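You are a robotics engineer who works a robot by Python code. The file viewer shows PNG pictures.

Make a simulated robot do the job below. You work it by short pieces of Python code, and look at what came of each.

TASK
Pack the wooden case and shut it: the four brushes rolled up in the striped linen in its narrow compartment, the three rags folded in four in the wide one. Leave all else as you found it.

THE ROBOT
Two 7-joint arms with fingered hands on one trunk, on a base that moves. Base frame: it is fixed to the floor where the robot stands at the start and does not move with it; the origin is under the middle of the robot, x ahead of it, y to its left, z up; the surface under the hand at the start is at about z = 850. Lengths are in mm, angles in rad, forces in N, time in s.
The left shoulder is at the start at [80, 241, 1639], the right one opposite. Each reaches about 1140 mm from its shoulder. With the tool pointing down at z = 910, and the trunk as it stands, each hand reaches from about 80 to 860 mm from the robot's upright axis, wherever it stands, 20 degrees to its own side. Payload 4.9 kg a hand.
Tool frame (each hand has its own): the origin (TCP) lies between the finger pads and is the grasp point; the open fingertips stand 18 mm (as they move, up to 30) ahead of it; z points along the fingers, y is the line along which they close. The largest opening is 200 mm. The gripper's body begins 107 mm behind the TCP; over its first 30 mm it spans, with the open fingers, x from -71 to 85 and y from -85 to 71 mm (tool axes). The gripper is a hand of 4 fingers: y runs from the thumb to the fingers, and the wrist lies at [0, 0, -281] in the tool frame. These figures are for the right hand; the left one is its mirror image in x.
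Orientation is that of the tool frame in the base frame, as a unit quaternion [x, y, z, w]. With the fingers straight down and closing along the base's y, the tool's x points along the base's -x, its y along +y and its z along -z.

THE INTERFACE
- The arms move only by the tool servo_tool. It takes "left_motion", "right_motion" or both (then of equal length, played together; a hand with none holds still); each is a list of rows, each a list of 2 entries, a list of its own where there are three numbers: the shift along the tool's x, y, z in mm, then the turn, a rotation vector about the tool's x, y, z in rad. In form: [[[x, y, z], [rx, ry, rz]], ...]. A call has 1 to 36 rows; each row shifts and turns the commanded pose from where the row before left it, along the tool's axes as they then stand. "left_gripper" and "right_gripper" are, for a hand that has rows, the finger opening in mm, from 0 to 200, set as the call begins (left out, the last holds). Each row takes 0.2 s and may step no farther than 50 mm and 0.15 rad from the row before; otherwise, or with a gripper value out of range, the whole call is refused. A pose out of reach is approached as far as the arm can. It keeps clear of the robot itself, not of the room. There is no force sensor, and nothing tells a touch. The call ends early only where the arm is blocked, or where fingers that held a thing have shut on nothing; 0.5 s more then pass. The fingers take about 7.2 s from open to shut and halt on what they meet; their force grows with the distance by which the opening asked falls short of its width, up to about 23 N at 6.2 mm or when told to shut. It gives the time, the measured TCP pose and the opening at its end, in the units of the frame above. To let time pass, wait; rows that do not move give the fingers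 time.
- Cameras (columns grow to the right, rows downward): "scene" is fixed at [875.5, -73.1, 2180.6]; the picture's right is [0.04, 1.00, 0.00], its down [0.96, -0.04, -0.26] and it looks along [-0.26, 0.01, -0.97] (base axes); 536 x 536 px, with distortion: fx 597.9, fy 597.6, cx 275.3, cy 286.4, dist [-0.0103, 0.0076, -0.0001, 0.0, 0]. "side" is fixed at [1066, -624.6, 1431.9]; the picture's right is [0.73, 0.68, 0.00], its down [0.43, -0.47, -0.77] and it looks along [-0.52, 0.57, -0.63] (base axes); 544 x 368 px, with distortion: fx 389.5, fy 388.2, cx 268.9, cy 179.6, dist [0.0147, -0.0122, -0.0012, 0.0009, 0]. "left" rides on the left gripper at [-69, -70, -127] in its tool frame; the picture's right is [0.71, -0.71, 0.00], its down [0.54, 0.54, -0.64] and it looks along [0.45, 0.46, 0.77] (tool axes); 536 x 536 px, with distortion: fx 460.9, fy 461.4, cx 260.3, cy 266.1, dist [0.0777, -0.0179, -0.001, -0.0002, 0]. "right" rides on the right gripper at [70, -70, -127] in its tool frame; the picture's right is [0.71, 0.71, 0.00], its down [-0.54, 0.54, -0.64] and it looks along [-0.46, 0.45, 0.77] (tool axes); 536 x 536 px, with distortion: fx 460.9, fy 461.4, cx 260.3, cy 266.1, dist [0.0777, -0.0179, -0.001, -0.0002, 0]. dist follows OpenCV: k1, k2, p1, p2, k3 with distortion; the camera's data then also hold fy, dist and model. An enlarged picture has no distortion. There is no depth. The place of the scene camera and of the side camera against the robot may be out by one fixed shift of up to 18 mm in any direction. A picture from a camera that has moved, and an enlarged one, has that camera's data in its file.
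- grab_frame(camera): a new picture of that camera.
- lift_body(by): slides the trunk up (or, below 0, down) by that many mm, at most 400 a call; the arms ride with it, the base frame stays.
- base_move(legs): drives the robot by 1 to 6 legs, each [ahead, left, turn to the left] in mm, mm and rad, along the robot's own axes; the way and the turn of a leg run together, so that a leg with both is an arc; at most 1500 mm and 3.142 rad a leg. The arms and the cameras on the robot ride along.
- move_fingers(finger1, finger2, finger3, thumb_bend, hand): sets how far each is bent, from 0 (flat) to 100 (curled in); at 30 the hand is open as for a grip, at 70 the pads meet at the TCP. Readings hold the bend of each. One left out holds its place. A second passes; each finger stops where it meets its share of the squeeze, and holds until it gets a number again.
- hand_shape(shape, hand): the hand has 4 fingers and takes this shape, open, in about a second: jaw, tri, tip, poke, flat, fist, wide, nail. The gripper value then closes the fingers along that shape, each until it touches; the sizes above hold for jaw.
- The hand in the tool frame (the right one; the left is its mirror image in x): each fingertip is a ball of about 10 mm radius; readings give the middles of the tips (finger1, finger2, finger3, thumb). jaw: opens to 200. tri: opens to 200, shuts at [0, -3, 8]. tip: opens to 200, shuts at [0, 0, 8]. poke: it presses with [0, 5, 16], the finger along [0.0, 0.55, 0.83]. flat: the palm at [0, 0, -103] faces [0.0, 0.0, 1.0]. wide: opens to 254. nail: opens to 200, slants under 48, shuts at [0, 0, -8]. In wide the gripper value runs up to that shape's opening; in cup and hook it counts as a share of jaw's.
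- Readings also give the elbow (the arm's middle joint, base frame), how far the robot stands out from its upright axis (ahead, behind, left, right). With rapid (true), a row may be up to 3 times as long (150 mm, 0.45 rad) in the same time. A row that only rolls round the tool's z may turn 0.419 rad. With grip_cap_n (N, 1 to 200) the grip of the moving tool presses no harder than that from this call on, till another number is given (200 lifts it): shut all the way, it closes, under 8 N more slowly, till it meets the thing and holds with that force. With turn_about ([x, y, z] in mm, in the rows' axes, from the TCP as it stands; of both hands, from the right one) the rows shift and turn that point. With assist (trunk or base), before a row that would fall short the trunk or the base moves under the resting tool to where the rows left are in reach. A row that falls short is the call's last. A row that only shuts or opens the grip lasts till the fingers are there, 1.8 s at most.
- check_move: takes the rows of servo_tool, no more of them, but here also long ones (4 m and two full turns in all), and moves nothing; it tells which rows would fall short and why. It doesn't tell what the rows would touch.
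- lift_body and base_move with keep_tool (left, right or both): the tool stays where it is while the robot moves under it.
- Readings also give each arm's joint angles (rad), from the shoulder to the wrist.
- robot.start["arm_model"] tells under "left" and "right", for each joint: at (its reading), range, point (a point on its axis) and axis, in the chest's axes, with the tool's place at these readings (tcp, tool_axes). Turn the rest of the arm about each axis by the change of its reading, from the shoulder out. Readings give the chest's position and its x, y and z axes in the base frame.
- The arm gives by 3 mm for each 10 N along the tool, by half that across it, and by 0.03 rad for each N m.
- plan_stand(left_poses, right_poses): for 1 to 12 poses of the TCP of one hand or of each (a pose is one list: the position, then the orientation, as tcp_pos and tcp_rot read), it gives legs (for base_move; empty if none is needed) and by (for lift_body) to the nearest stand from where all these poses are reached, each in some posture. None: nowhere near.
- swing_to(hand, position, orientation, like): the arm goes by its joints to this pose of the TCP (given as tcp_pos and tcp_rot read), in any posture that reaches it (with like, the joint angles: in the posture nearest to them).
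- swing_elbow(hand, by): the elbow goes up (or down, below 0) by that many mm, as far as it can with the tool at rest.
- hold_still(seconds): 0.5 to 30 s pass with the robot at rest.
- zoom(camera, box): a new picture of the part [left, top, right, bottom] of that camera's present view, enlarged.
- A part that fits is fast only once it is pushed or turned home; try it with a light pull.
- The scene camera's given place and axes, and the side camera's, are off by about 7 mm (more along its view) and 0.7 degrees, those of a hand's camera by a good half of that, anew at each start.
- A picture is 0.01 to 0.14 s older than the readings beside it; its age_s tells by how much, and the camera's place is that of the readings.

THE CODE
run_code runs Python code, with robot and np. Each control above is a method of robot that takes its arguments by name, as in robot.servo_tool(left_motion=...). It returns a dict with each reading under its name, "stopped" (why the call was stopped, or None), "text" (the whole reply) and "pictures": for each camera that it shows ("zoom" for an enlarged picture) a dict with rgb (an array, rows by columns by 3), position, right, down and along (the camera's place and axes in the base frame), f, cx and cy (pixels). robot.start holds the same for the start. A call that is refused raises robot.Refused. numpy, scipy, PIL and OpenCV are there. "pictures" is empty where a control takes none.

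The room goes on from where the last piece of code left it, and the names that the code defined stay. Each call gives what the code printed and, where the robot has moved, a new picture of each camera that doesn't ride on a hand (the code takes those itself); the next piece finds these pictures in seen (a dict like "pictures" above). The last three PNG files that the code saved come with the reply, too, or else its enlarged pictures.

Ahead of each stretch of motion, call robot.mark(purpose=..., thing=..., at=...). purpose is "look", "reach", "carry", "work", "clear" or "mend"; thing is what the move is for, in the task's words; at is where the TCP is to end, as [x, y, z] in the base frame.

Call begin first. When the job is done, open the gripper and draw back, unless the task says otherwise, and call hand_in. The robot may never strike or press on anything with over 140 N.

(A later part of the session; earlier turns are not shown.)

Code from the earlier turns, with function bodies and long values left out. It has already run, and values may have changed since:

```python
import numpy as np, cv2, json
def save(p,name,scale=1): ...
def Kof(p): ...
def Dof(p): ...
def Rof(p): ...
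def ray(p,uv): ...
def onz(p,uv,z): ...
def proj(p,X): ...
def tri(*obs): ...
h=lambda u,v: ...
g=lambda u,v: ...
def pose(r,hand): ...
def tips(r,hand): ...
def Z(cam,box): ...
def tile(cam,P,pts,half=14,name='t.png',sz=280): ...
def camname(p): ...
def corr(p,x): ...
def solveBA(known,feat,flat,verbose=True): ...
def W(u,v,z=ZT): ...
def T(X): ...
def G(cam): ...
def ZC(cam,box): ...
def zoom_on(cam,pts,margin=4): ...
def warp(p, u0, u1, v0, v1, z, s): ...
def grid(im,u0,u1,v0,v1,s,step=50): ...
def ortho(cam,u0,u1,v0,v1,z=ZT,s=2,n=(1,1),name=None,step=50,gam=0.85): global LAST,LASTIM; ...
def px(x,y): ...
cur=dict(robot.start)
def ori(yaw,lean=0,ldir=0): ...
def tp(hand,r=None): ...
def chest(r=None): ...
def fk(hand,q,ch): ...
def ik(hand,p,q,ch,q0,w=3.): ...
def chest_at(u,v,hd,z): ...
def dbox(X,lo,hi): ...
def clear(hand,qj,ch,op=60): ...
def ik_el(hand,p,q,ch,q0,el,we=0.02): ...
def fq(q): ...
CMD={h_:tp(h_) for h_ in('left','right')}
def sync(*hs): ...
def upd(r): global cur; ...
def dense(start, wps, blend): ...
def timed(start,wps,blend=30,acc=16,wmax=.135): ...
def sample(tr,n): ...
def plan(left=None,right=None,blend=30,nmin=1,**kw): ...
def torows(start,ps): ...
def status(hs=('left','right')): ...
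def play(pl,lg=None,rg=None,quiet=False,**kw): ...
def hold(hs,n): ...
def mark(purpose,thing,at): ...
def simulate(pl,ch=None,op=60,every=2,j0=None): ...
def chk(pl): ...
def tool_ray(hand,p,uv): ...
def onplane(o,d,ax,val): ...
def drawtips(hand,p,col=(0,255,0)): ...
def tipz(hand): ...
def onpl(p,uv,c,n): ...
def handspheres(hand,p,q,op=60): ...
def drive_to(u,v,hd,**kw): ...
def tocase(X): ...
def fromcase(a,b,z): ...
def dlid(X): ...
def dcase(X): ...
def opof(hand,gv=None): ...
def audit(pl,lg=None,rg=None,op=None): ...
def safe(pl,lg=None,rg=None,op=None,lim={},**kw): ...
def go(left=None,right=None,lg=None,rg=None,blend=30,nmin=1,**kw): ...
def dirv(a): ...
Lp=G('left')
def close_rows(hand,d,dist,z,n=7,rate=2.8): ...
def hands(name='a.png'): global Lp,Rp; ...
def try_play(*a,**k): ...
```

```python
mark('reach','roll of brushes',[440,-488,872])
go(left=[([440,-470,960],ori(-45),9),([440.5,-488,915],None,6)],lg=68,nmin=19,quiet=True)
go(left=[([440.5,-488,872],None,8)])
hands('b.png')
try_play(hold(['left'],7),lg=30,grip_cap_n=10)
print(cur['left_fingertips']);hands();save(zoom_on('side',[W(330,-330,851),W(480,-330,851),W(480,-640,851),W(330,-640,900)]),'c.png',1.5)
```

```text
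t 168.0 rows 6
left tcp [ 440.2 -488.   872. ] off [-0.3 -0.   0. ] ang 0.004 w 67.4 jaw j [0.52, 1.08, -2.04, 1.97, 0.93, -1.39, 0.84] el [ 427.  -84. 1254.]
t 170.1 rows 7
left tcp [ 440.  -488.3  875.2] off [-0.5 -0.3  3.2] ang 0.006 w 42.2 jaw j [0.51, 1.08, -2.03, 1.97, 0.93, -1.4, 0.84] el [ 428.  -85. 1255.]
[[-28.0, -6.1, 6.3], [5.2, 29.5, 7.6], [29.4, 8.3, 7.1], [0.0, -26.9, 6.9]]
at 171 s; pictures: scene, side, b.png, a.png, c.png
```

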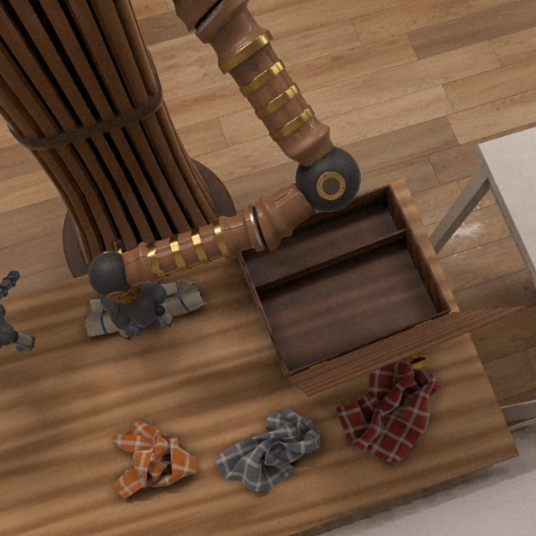

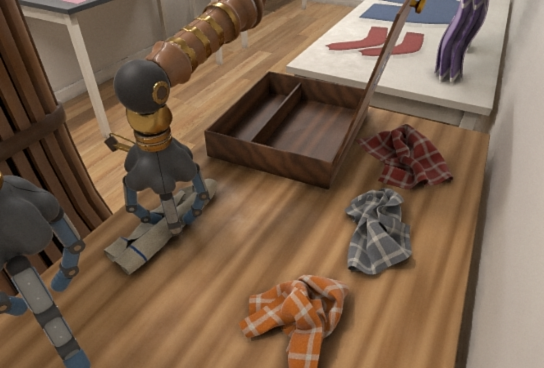

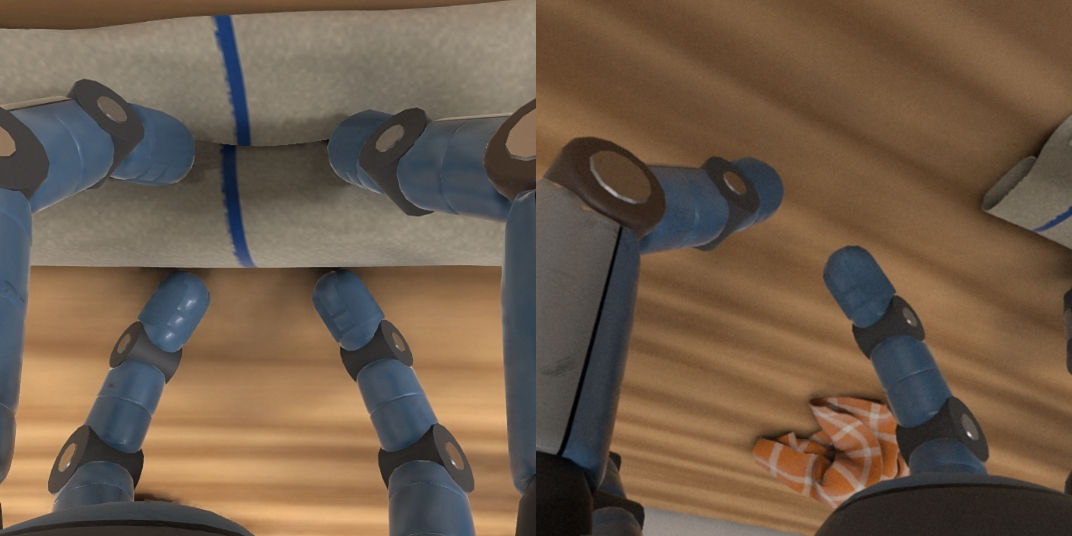

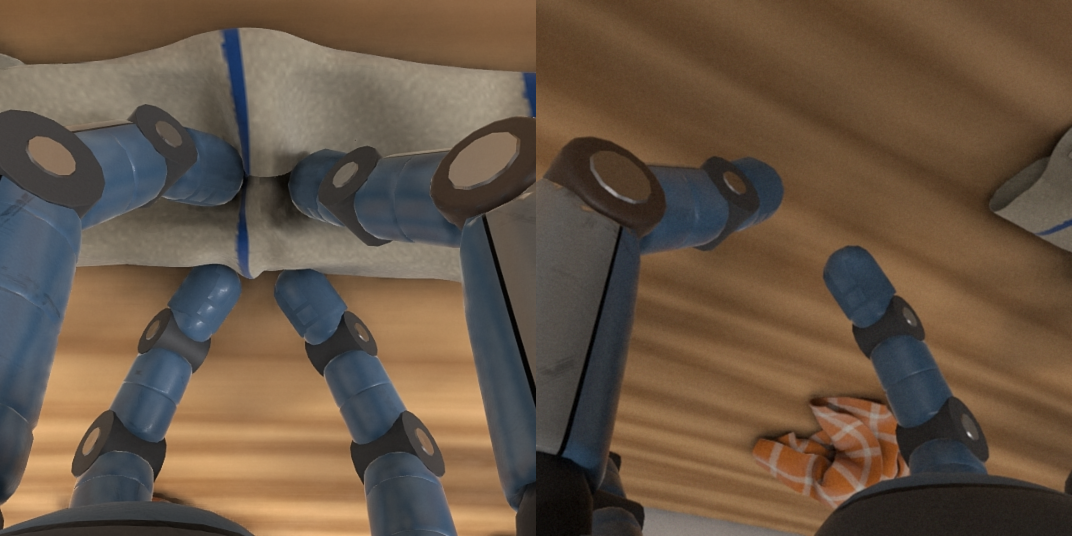

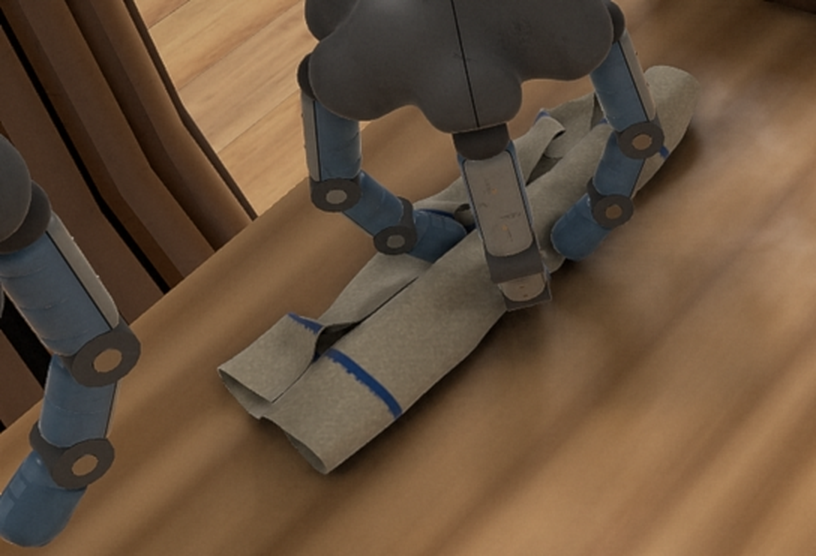

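```python
mark('carry','roll of brushes',[470,-488,965])
try: go(left=[([440.5,-488,895],None,6),([470,-488,965],None,18)])
except RuntimeError: pass
print(cur['left_fingertips']);hands();save(zoom_on('side',[W(380,-330,851),W(520,-330,981),W(520,-640,851),W(380,-640,980)]),'c.png',1.5)
```

```text
t 174.3 rows 9
left tcp [ 470.1 -487.6  964.1] off [ 0.1  0.4 -0.9] ang 0.004 w 39.9 jaw j [0.52, 1.18, -1.89, 2.06, 1.08, -1.49, 0.83] el [ 449.  -75. 1299.]
[[-27.4, -7.3, 7.3], [5.0, 28.0, 6.8], [28.9, 8.1, 8.0], [0.0, -26.9, 6.9]]
at 175 s; pictures: scene, side, a.png, c.png
```

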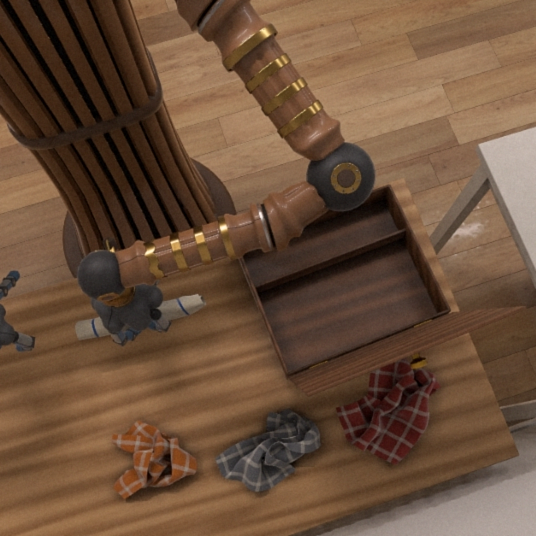

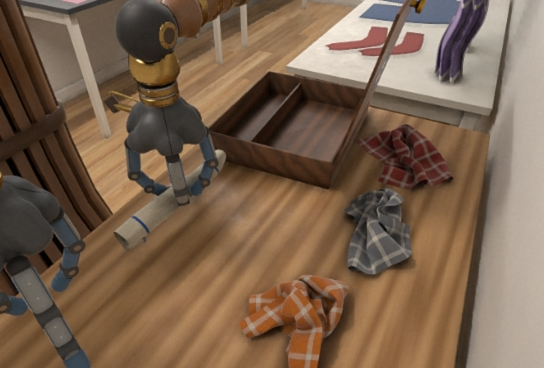

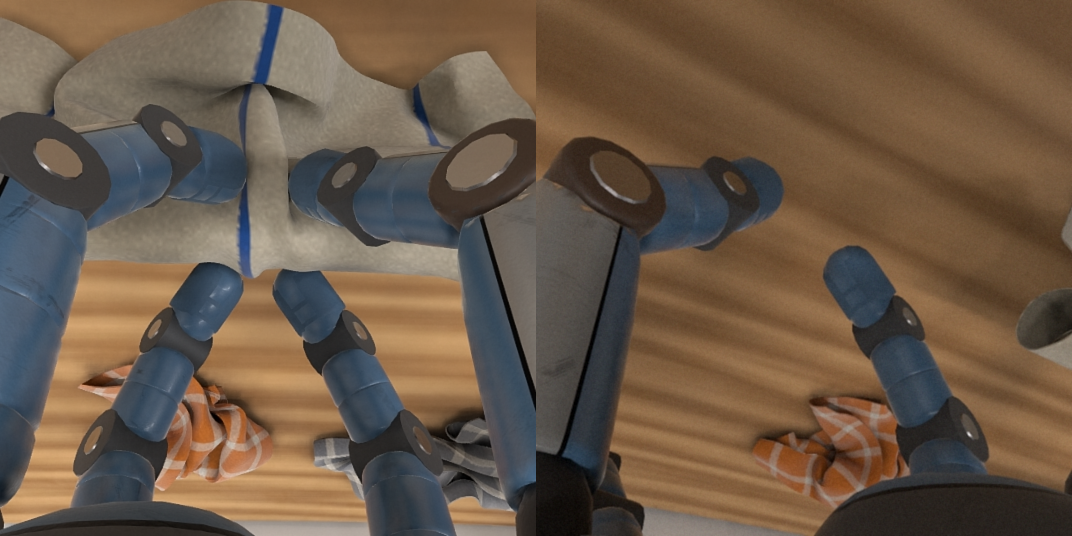

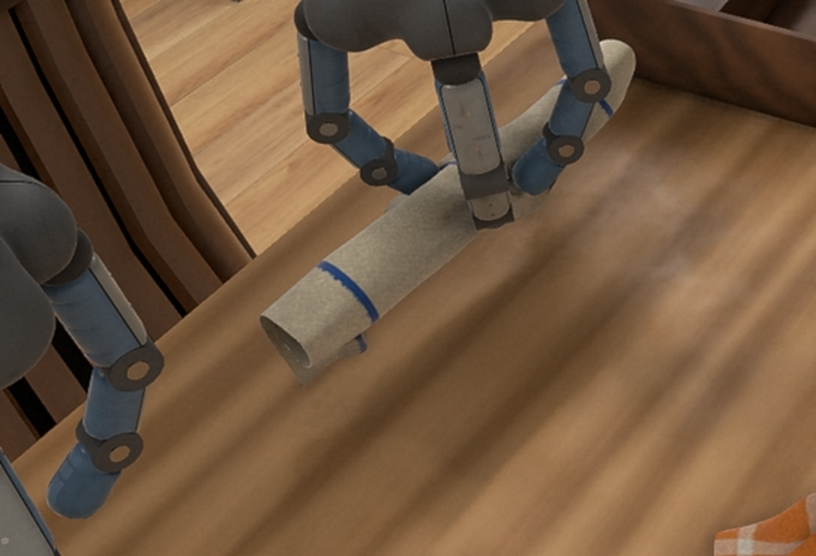

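```python
mark('work','roll of brushes',[440,-488,877])
try: go(left=[([570,-488,950],None,30),([545,-488,915],None,14),([510,-488,892],None,12),([455,-488,883],None,12),([440,-488,877],None,6)],blend=20)
except RuntimeError: pass
print(cur['left_fingertips']);hands();save(zoom_on('side',[W(380,-330,851),W(540,-330,881),W(540,-640,851),W(380,-640,900)]),'c.png',1.5)
```

```text
t 178.8 rows 18
left tcp [ 441.2 -487.5  877.9] off [1.2 0.5 0.9] ang 0.006 w 38.6 jaw j [0.52, 1.08, -2.02, 1.98, 0.92, -1.41, 0.84] el [ 425.  -82. 1252.]
[[-27.4, -7.3, 7.3], [5.0, 28.0, 6.8], [29.0, 9.6, 8.0], [0.0, -26.9, 6.9]]
at 179 s; pictures: scene, side, a.png, c.png
```

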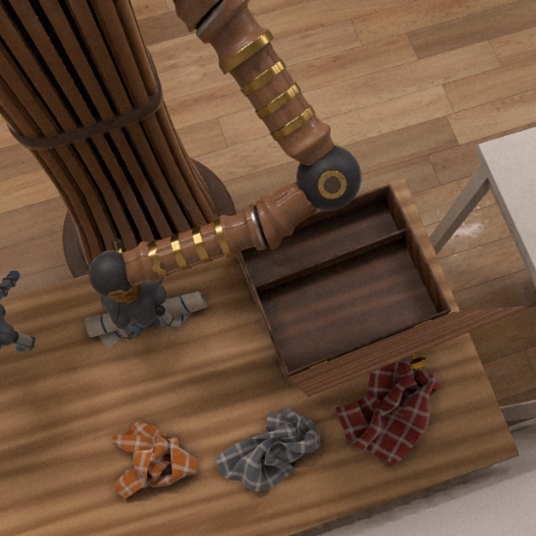

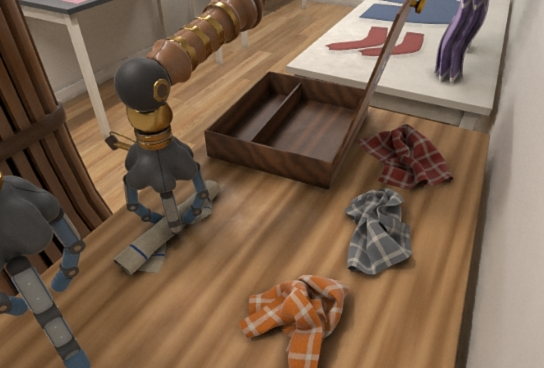

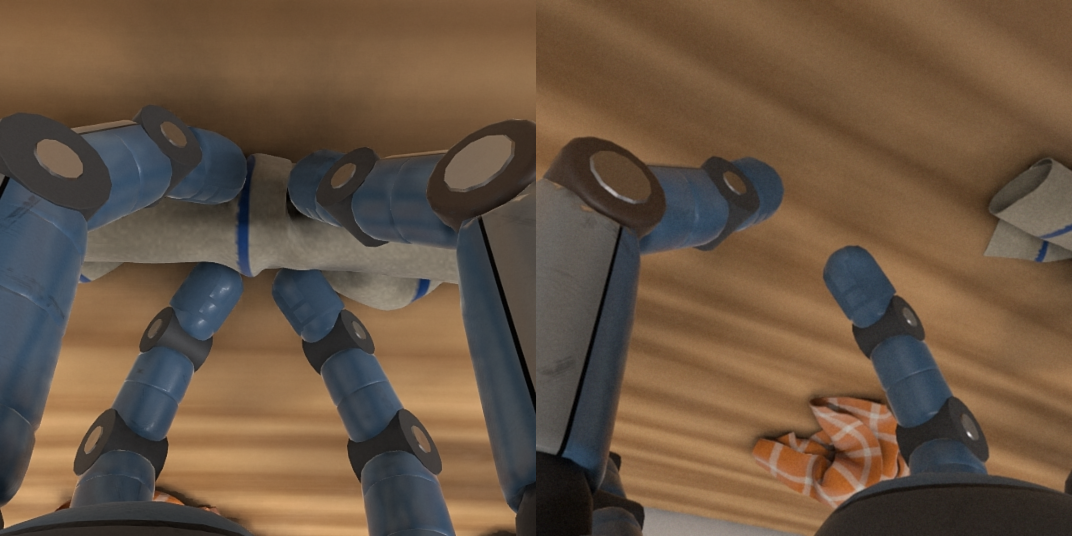

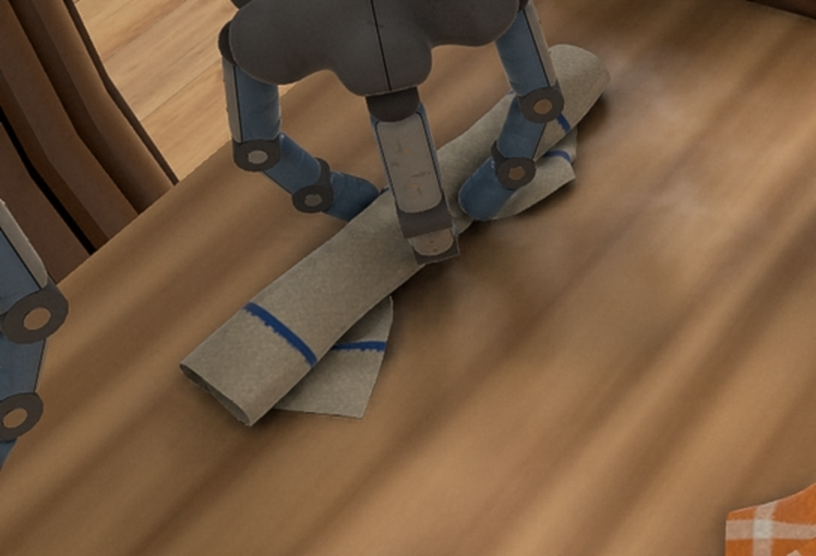

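```python
mark('clear','roll of brushes',[440,-488,945])
play(hold(['left'],5),lg=72,grip_cap_n=200,quiet=True)
go(left=[([440,-488,900],None,10),([425,-488,950],None,20)])
hands();save(zoom_on('side',[W(380,-330,851),W(520,-330,881),W(520,-640,851),W(380,-640,900)]),'c.png',1.8)
ortho('scene',380,530,-650,-320,z=865,s=3,name='b.png',step=20);
```

```text
t 182.5 rows 6
left tcp [ 425.6 -487.9  949.7] off [ 0.6  0.1 -0.3] ang 0.004 w 70.8 jaw j [0.53, 1.14, -1.94, 2.13, 1.0, -1.51, 0.91] el [ 437.  -74. 1277.]
at 182 s; pictures: scene, side, a.png, c.png, b.png
```

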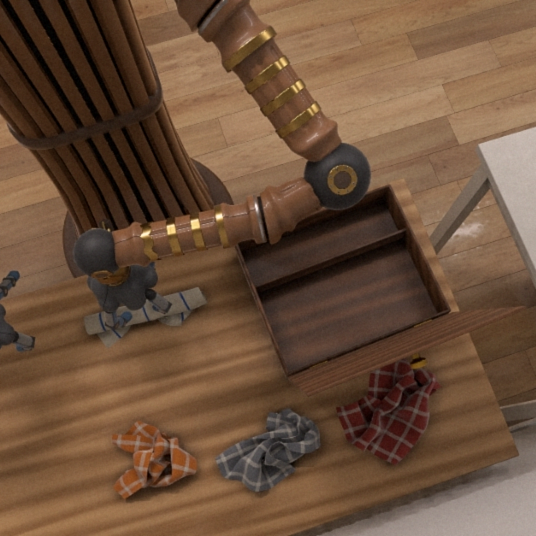

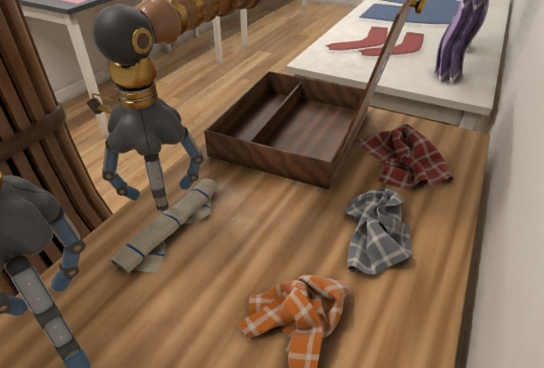

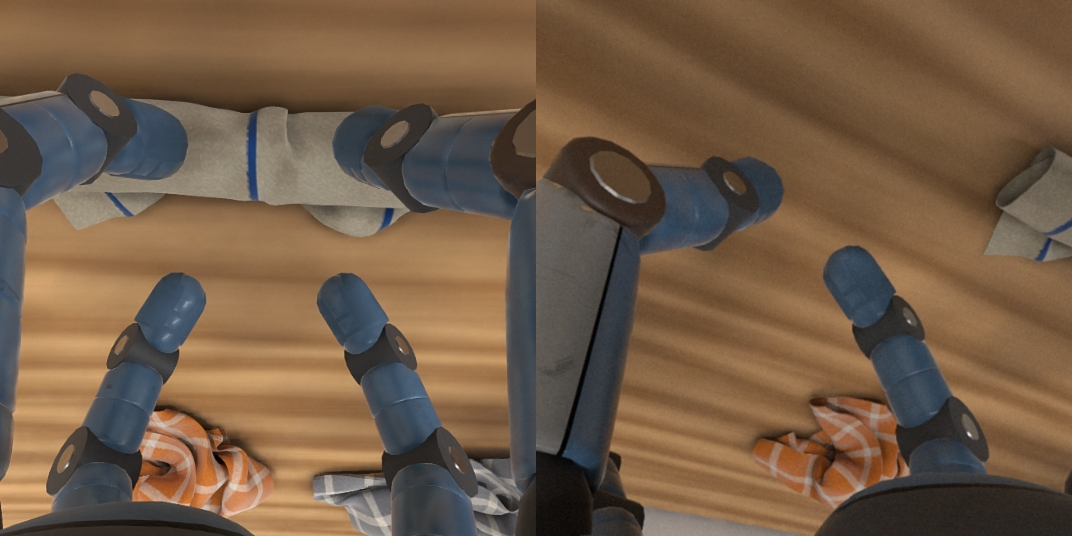

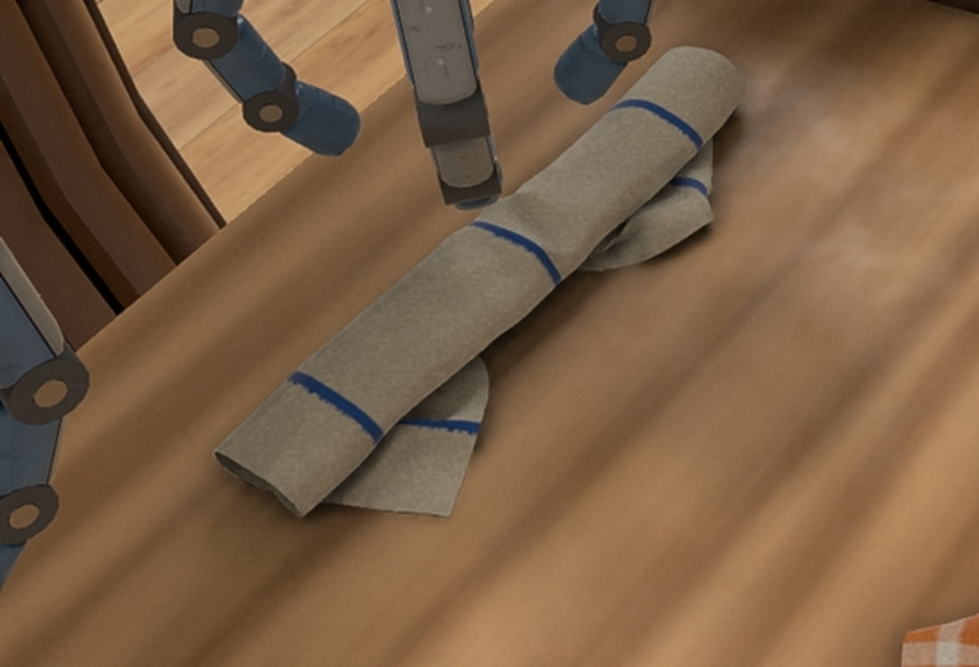

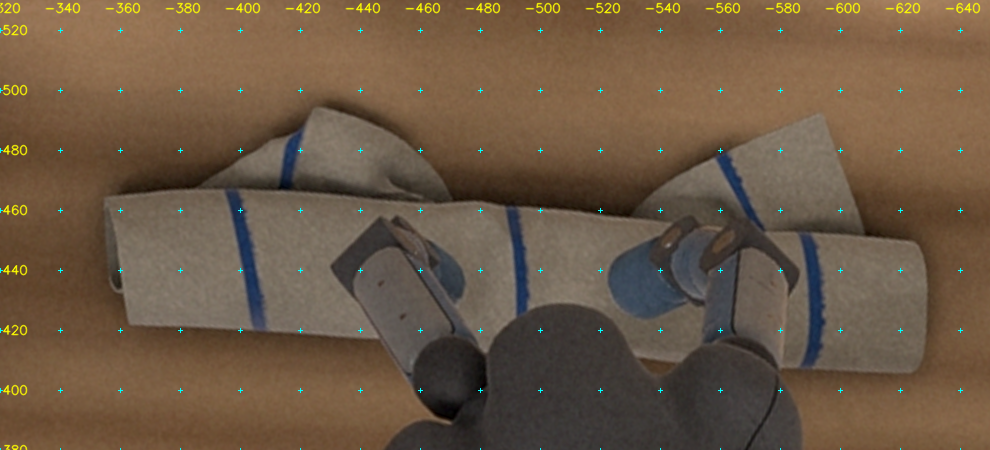

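```python
zs=zoom_on('side',[W(380,-330,851),W(520,-330,881),W(520,-640,851),W(380,-640,900)])
def stripe_profile(p,v_of_u,box):
    im=p['rgb'].astype(int);m=(im[...,2]-im[...,0]>35)&(im[...,0]<70)
    out=[]
    for x in range(box[0],box[2],5):
        ys=np.nonzero(m[box[1]:box[3],x])[0]
        if len(ys): out.append(onpl(p,(x,box[1]+ys.mean()),np.array([0,v_of_u,0]),np.array([0,1.,0])))
    return np.array(out)
print(stripe_profile(zs,-492,(260,120,315,162)))
print(stripe_profile(zs,-591,(160,205,214,248)))
print(stripe_profile(zs,-401,(340,50,392,84)))
```

```text
[[ 428.9 -492.   880.2]
 [ 433.2 -492.   879.6]
 [ 437.8 -492.   880.1]
 [ 442.1 -492.   879.5]
 [ 446.5 -492.   879.5]
 [ 450.7 -492.   878.3]
 [ 454.6 -492.   875.6]
 [ 458.1 -492.   870.6]]
[[ 426.9 -591.   887.3]
 [ 430.8 -591.   886.4]
 [ 434.6 -591.   884.9]
 [ 438.6 -591.   884. ]
 [ 442.4 -591.   882.6]
 [ 446.3 -591.   881.7]
 [ 449.9 -591.   879.7]
 [ 453.2 -591.   876.5]]
[[ 434.2 -401.   876.7]
 [ 439.1 -401.   878.1]
 [ 444.  -401.   879.4]
 [ 448.4 -401.   878.1]
 [ 452.9 -401.   877.3]
 [ 457.3 -401.   875.5]
 [ 461.7 -401.   873.6]
 [ 466.  -401.   870.7]]
at 182 s; pictures: 275_zoom.png
```

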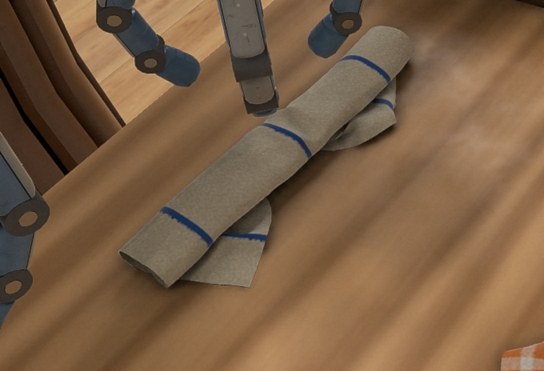

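```python
mark('work','roll of brushes',[488,-496,893])
fw=dirv(-3.7);p0=np.array([426,-491,0.])
go(left=[(p0+[0,0,915],ori(-3.7),20),(p0+[0,0,893.5],None,5)],lg=62,blend=10)
go(left=[(p0+60*fw+[0,0,893],None,8)])
print(tipz('left'));hands();save(zoom_on('side',[W(400,-330,851),W(560,-330,881),W(560,-640,851),W(400,-640,900)]),'c.png',1.6)
```

```text
t 185.3 rows 12
left tcp [ 426.5 -490.7  894.4] off [0.5 0.3 0.9] ang 0.005 w 62.2 jaw j [0.6, 0.93, -1.94, 2.04, 0.84, -1.57, 1.49] el [ 384.  -76. 1203.]
t 187.4 rows 8
left tcp [ 486.1 -494.5  893.9] off [0.2 0.3 0.9] ang 0.004 w 62.2 jaw j [0.55, 0.96, -1.86, 1.91, 0.9, -1.54, 1.39] el [ 401.  -88. 1214.]
[[ 483.7 -534.4  885.2]
 [ 527.1 -497.8  886.1]
 [ 488.3 -453.3  885.5]
 [ 447.  -491.5  886. ]]
at 187 s; pictures: scene, side, a.png, c.png
```

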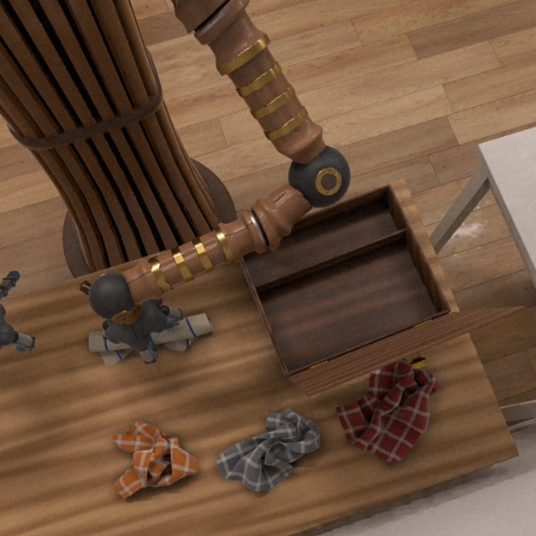

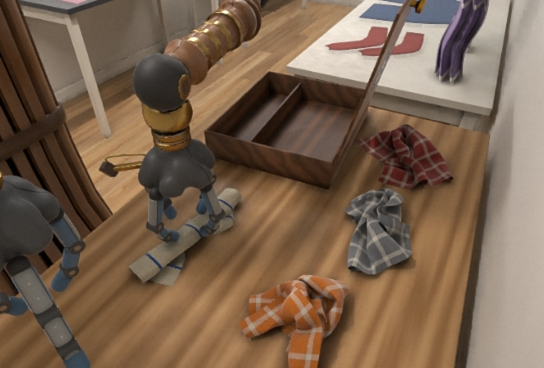

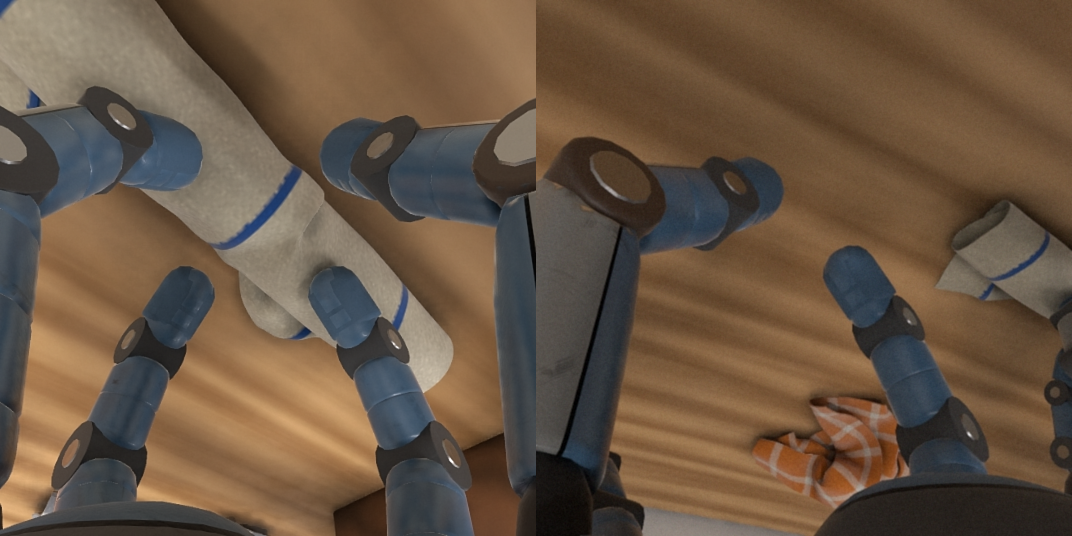

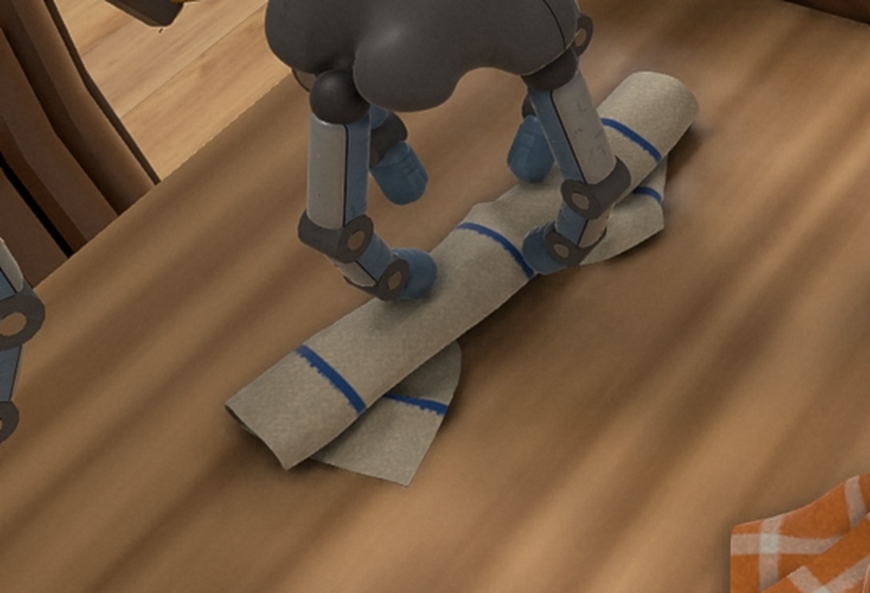

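```python
mark('reach','roll of brushes',[482,-494,915])
go(left=[([486,-494.5,912],None,10),([482,-494,918],ori(-48.7))],lg=62,blend=10)
ortho('scene',420,570,-650,-320,z=868,s=3,name='b.png',step=20);hands()
ortho(Lp,420,570,-600,-380,z=868,s=3,name='c.png',step=20);
```

```text
t 189.7 rows 10
left tcp [ 481.9 -493.7  917.4] off [-0.1  0.3 -0.6] ang 0.002 w 62.4 jaw j [0.5, 1.14, -1.93, 1.95, 1.03, -1.43, 0.72] el [ 443.  -87. 1278.]
at 190 s; pictures: scene, side, b.png, a.png, c.png
```

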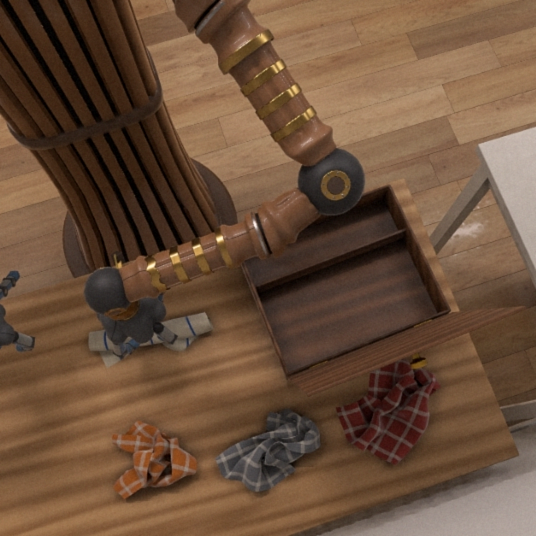

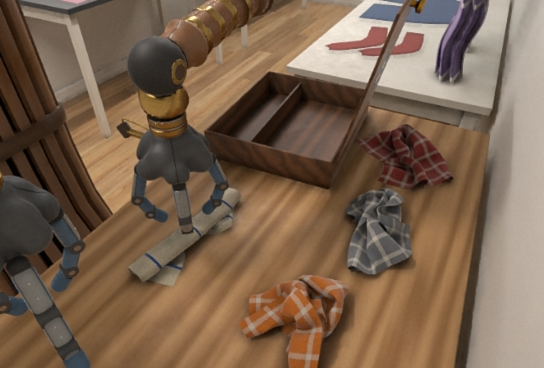

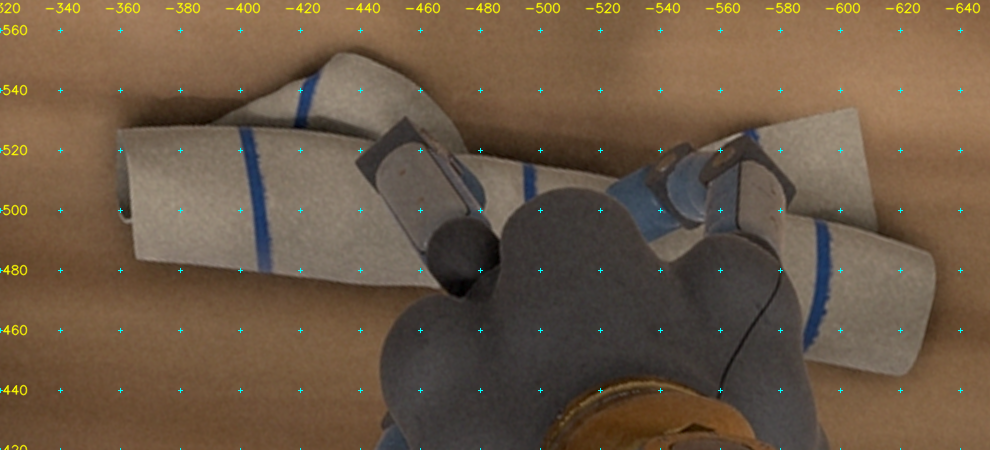

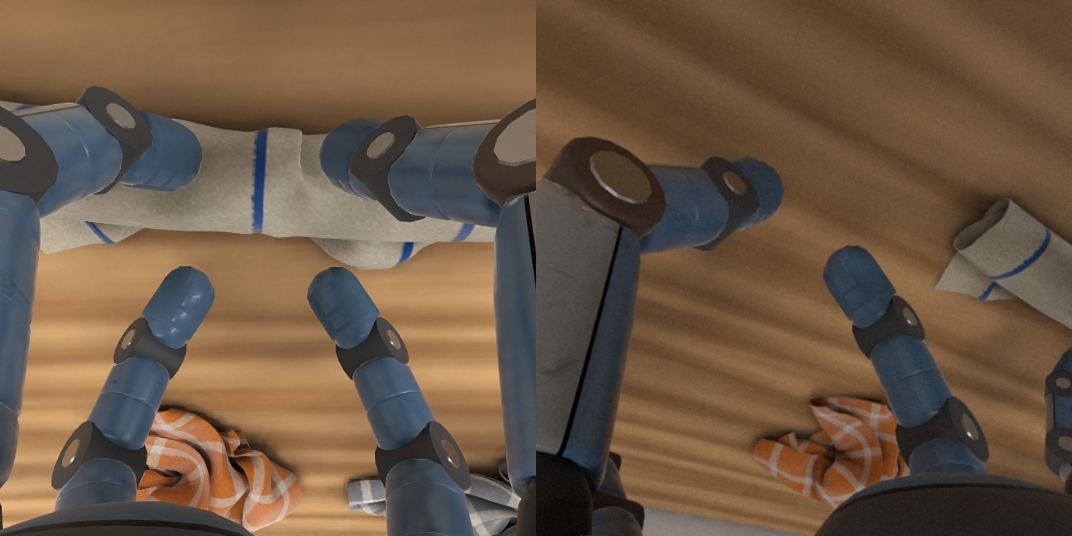

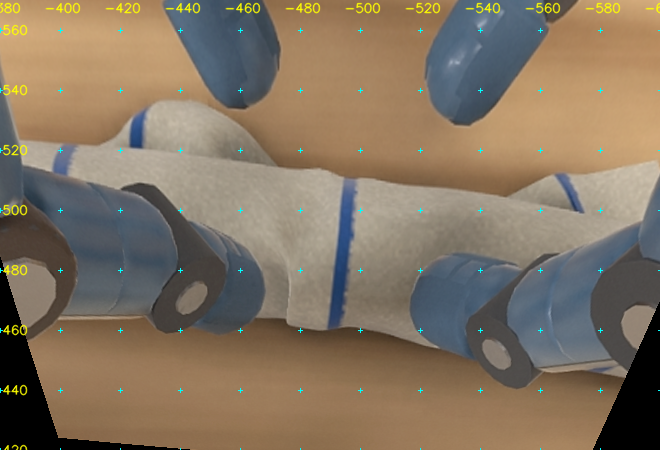

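```python
mark('reach','roll of brushes',[490,-495,871])
go(left=[([490,-495,900],ori(-53.5),10),([490,-495,871],None,8)],lg=68,blend=10,quiet=True)
try_play(hold(['left'],7),lg=32,grip_cap_n=10)
print(cur['left_fingertips'])
mark('carry','roll of brushes',list(fromcase(10,0,990)))
try: go(left=[([490,-495,895],None,7),([490,-490,990],ori(-48),22)])
except RuntimeError: pass
print(cur['left_fingertips']);hands();save(zoom_on('side',[W(400,-330,881),W(560,-330,1010),W(560,-640,881),W(400,-640,1000)]),'c.png',1.5)
```

```text
t 193.9 rows 7
left tcp [ 490.4 -494.5  871.2] off [0.4 0.5 0.2] ang 0.006 w 33.4 jaw j [0.47, 1.11, -1.98, 1.86, 0.99, -1.35, 0.61] el [ 440.  -98. 1266.]
[[-21.6, -1.0, 5.1], [2.1, 21.4, 5.1], [21.3, 2.4, 4.4], [0.3, -22.1, 5.2]]
t 196.3 rows 9
left tcp [ 490.6 -489.4  989.7] off [ 0.6  0.6 -0.3] ang 0.003 w 29.0 jaw j [0.5, 1.22, -1.83, 2.04, 1.13, -1.51, 0.75] el [ 457.  -77. 1314.]
[[-23.9, 1.0, 8.2], [0.3, 24.4, 7.8], [23.4, 0.3, 8.1], [0.1, -22.9, 8.2]]
at 197 s; pictures: scene, side, a.png, c.png
```

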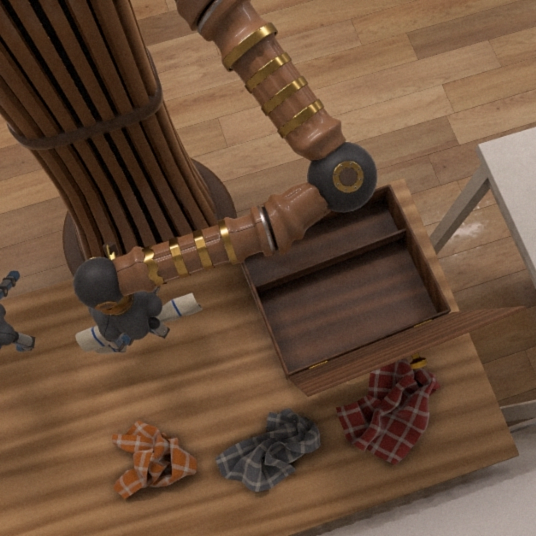

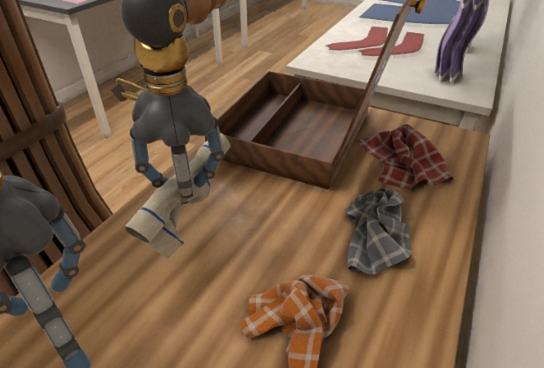

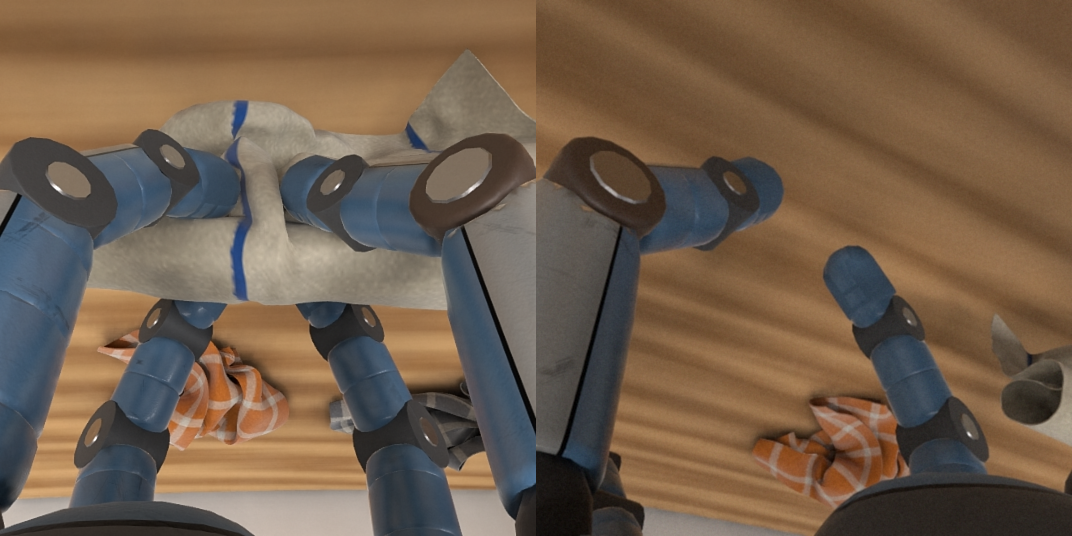

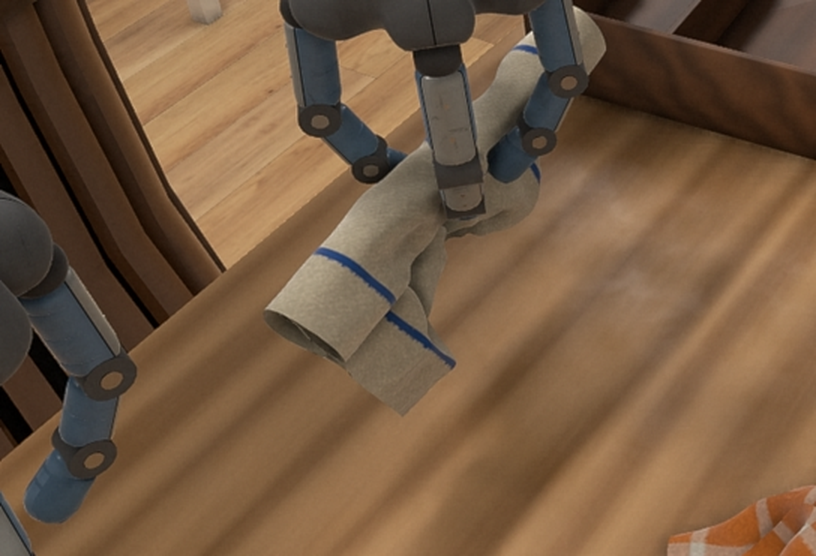

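```python
zs=zoom_on('side',[W(400,-330,881),W(560,-330,1010),W(560,-640,881),W(400,-640,1000)])
zc=zoom_on('scene',[W(420,-340,980),W(560,-340,980),W(560,-650,980),W(420,-650,980)])
save(zc,'a.png',1.5)
save(ZC('right',[430,290,536,450]),'b.png',1.2)
for uv in [(182,210),(228,238),(214,168),(258,198),(346,32),(395,15),(269,275)]:
    print(uv,onpl(zs,uv,np.array([0,-620,0]) if uv[0]<230 and uv[1]>200 else np.array([0,-588,0]) if uv[0]<300 else np.array([0,-402 if uv[0]<360 else -362,0]),np.array([0,1.,0])))
```

```text
(182, 210) [ 478.  -620.   984.2]
(228, 238) [ 517.2 -620.   974.3]
(214, 168) [ 484.1 -588.  1000.9]
(258, 198) [ 521.  -588.   986.9]
(346, 32) [ 473.7 -402.  1003.3]
(395, 15) [ 499.8 -362.  1005.5]
(269, 275) [ 512.6 -588.   896.4]
at 200 s; pictures: a.png, b.png
```

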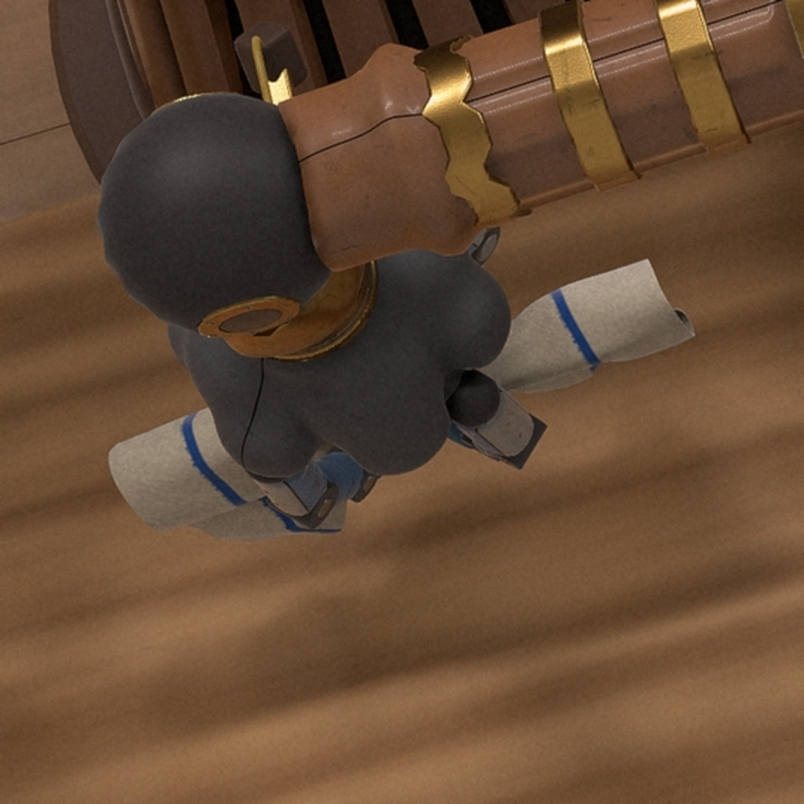

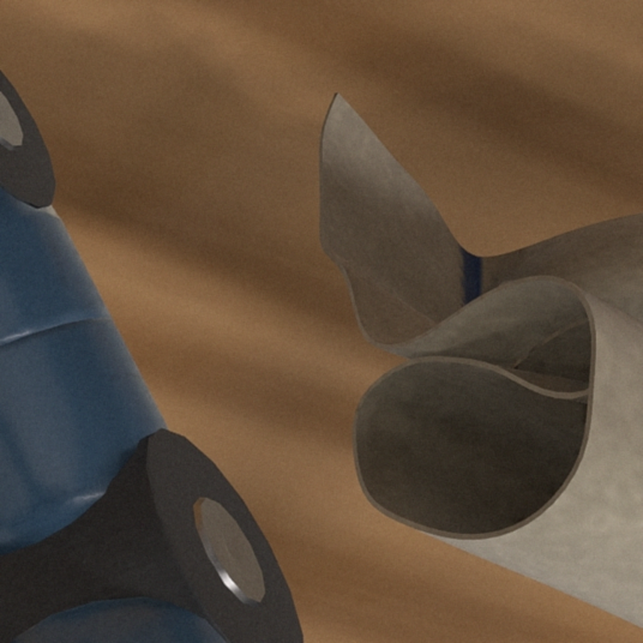

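```python
A=T(onz(zc,(212/1.5,462/1.5),996));B=T(onz(zc,(576/1.5,330/1.5),996));eA=T(onz(zc,(130/1.5,490/1.5),988));eB=T(onz(zc,(672/1.5,298/1.5),995))
ang=np.degrees(np.arctan2(*(B-A)[[1,0]]))-90;print(A,B,eA,eB,ang,(eA+eB)/2-CMD['left'][0])
yw=-48+2.8-ang
mark('carry','roll of brushes',list(fromcase(-100,0,905)))
try: go(left=[([500,-400,1020],ori(yw),25),(fromcase(0,-60,1020),None,32),(fromcase(0,3,985),None,20),(fromcase(-40,3,958),None,12),(fromcase(-78,3,945),None,10)])
except RuntimeError: pass
hands();save(zoom_on('side',[W(350,-250,881),W(560,-250,990),W(560,140,881),W(350,140,1000)]),'c.png',1.5)
```

```text
[ 496.  -577.8  996. ] [ 490.4 -412.   996. ] [ 494.4 -616.5  988. ] [ 489.9 -368.   995. ] 1.939316251619843 [ 2.1 -2.3  1.5]
t 205.9 rows 25
left tcp [439.1 -60.  945.1] off [0.1 0.8 0.1] ang 0.003 w 29.0 jaw j [1.49, 1.4, -2.12, 2.17, 1.09, -1.23, -0.01] el [ 144.  190. 1382.]
at 207 s; pictures: scene, side, a.png, c.png
```

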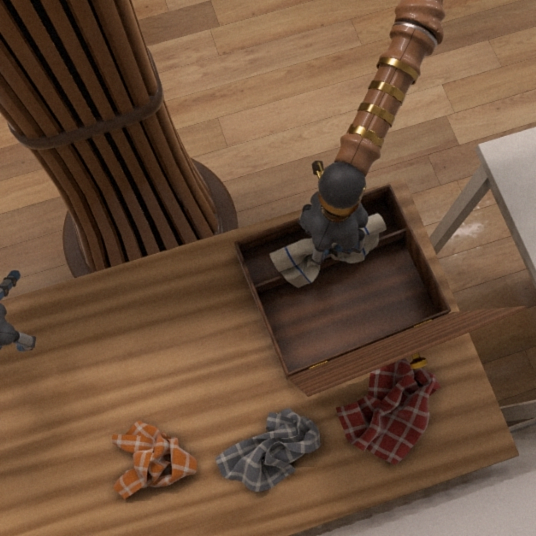

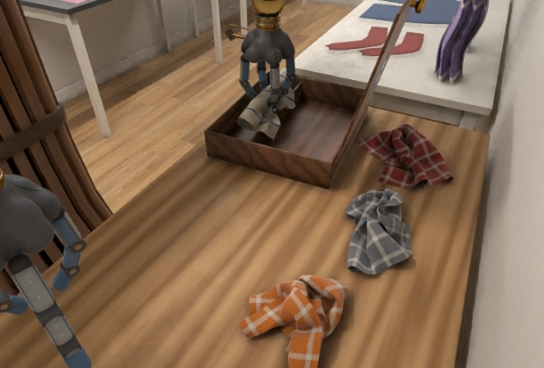

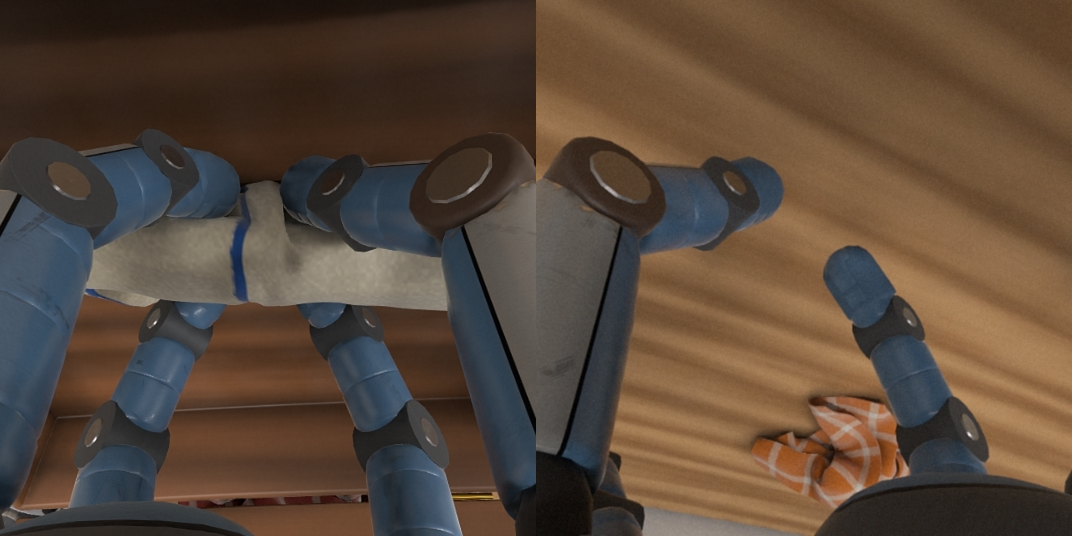

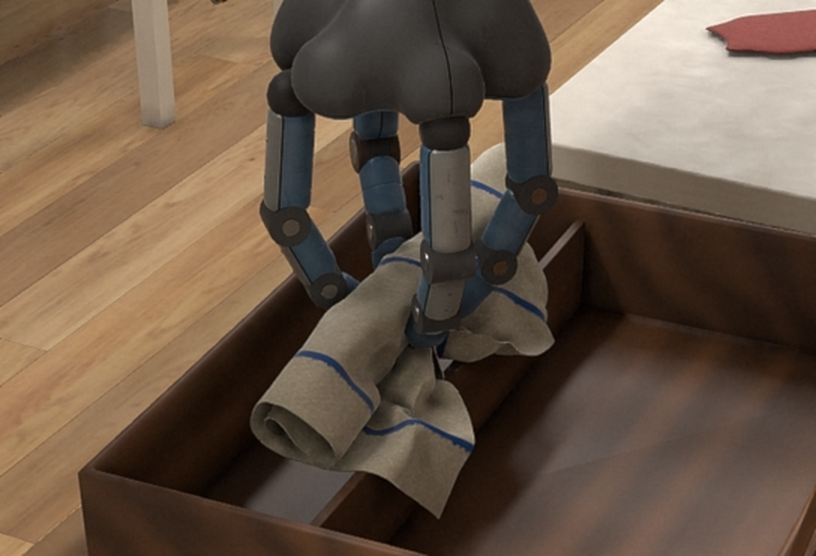

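```python
try: go(left=[(fromcase(-99,3,932),None,8),(fromcase(-102,3,912),None,8),(fromcase(-101,3,890),None,7)],blend=10,lim=dict(case=-2))
except RuntimeError: pass
hands();save(zoom_on('side',[W(350,-250,881),W(560,-250,960),W(560,140,881),W(350,140,970)]),'c.png',1.5)
ortho('scene',330,530,-270,150,z=900,s=2.4,name='b.png',step=20);
```

```text
t 209.6 rows 9
left tcp [416.7 -62.2 892.5] off [ 0.7 -0.2  2.5] ang 0.008 w 28.8 jaw j [1.51, 1.33, -2.22, 2.12, 0.99, -1.19, -0.01] el [ 129.  182. 1350.]
at 210 s; pictures: scene, side, a.png, c.png, b.png
```

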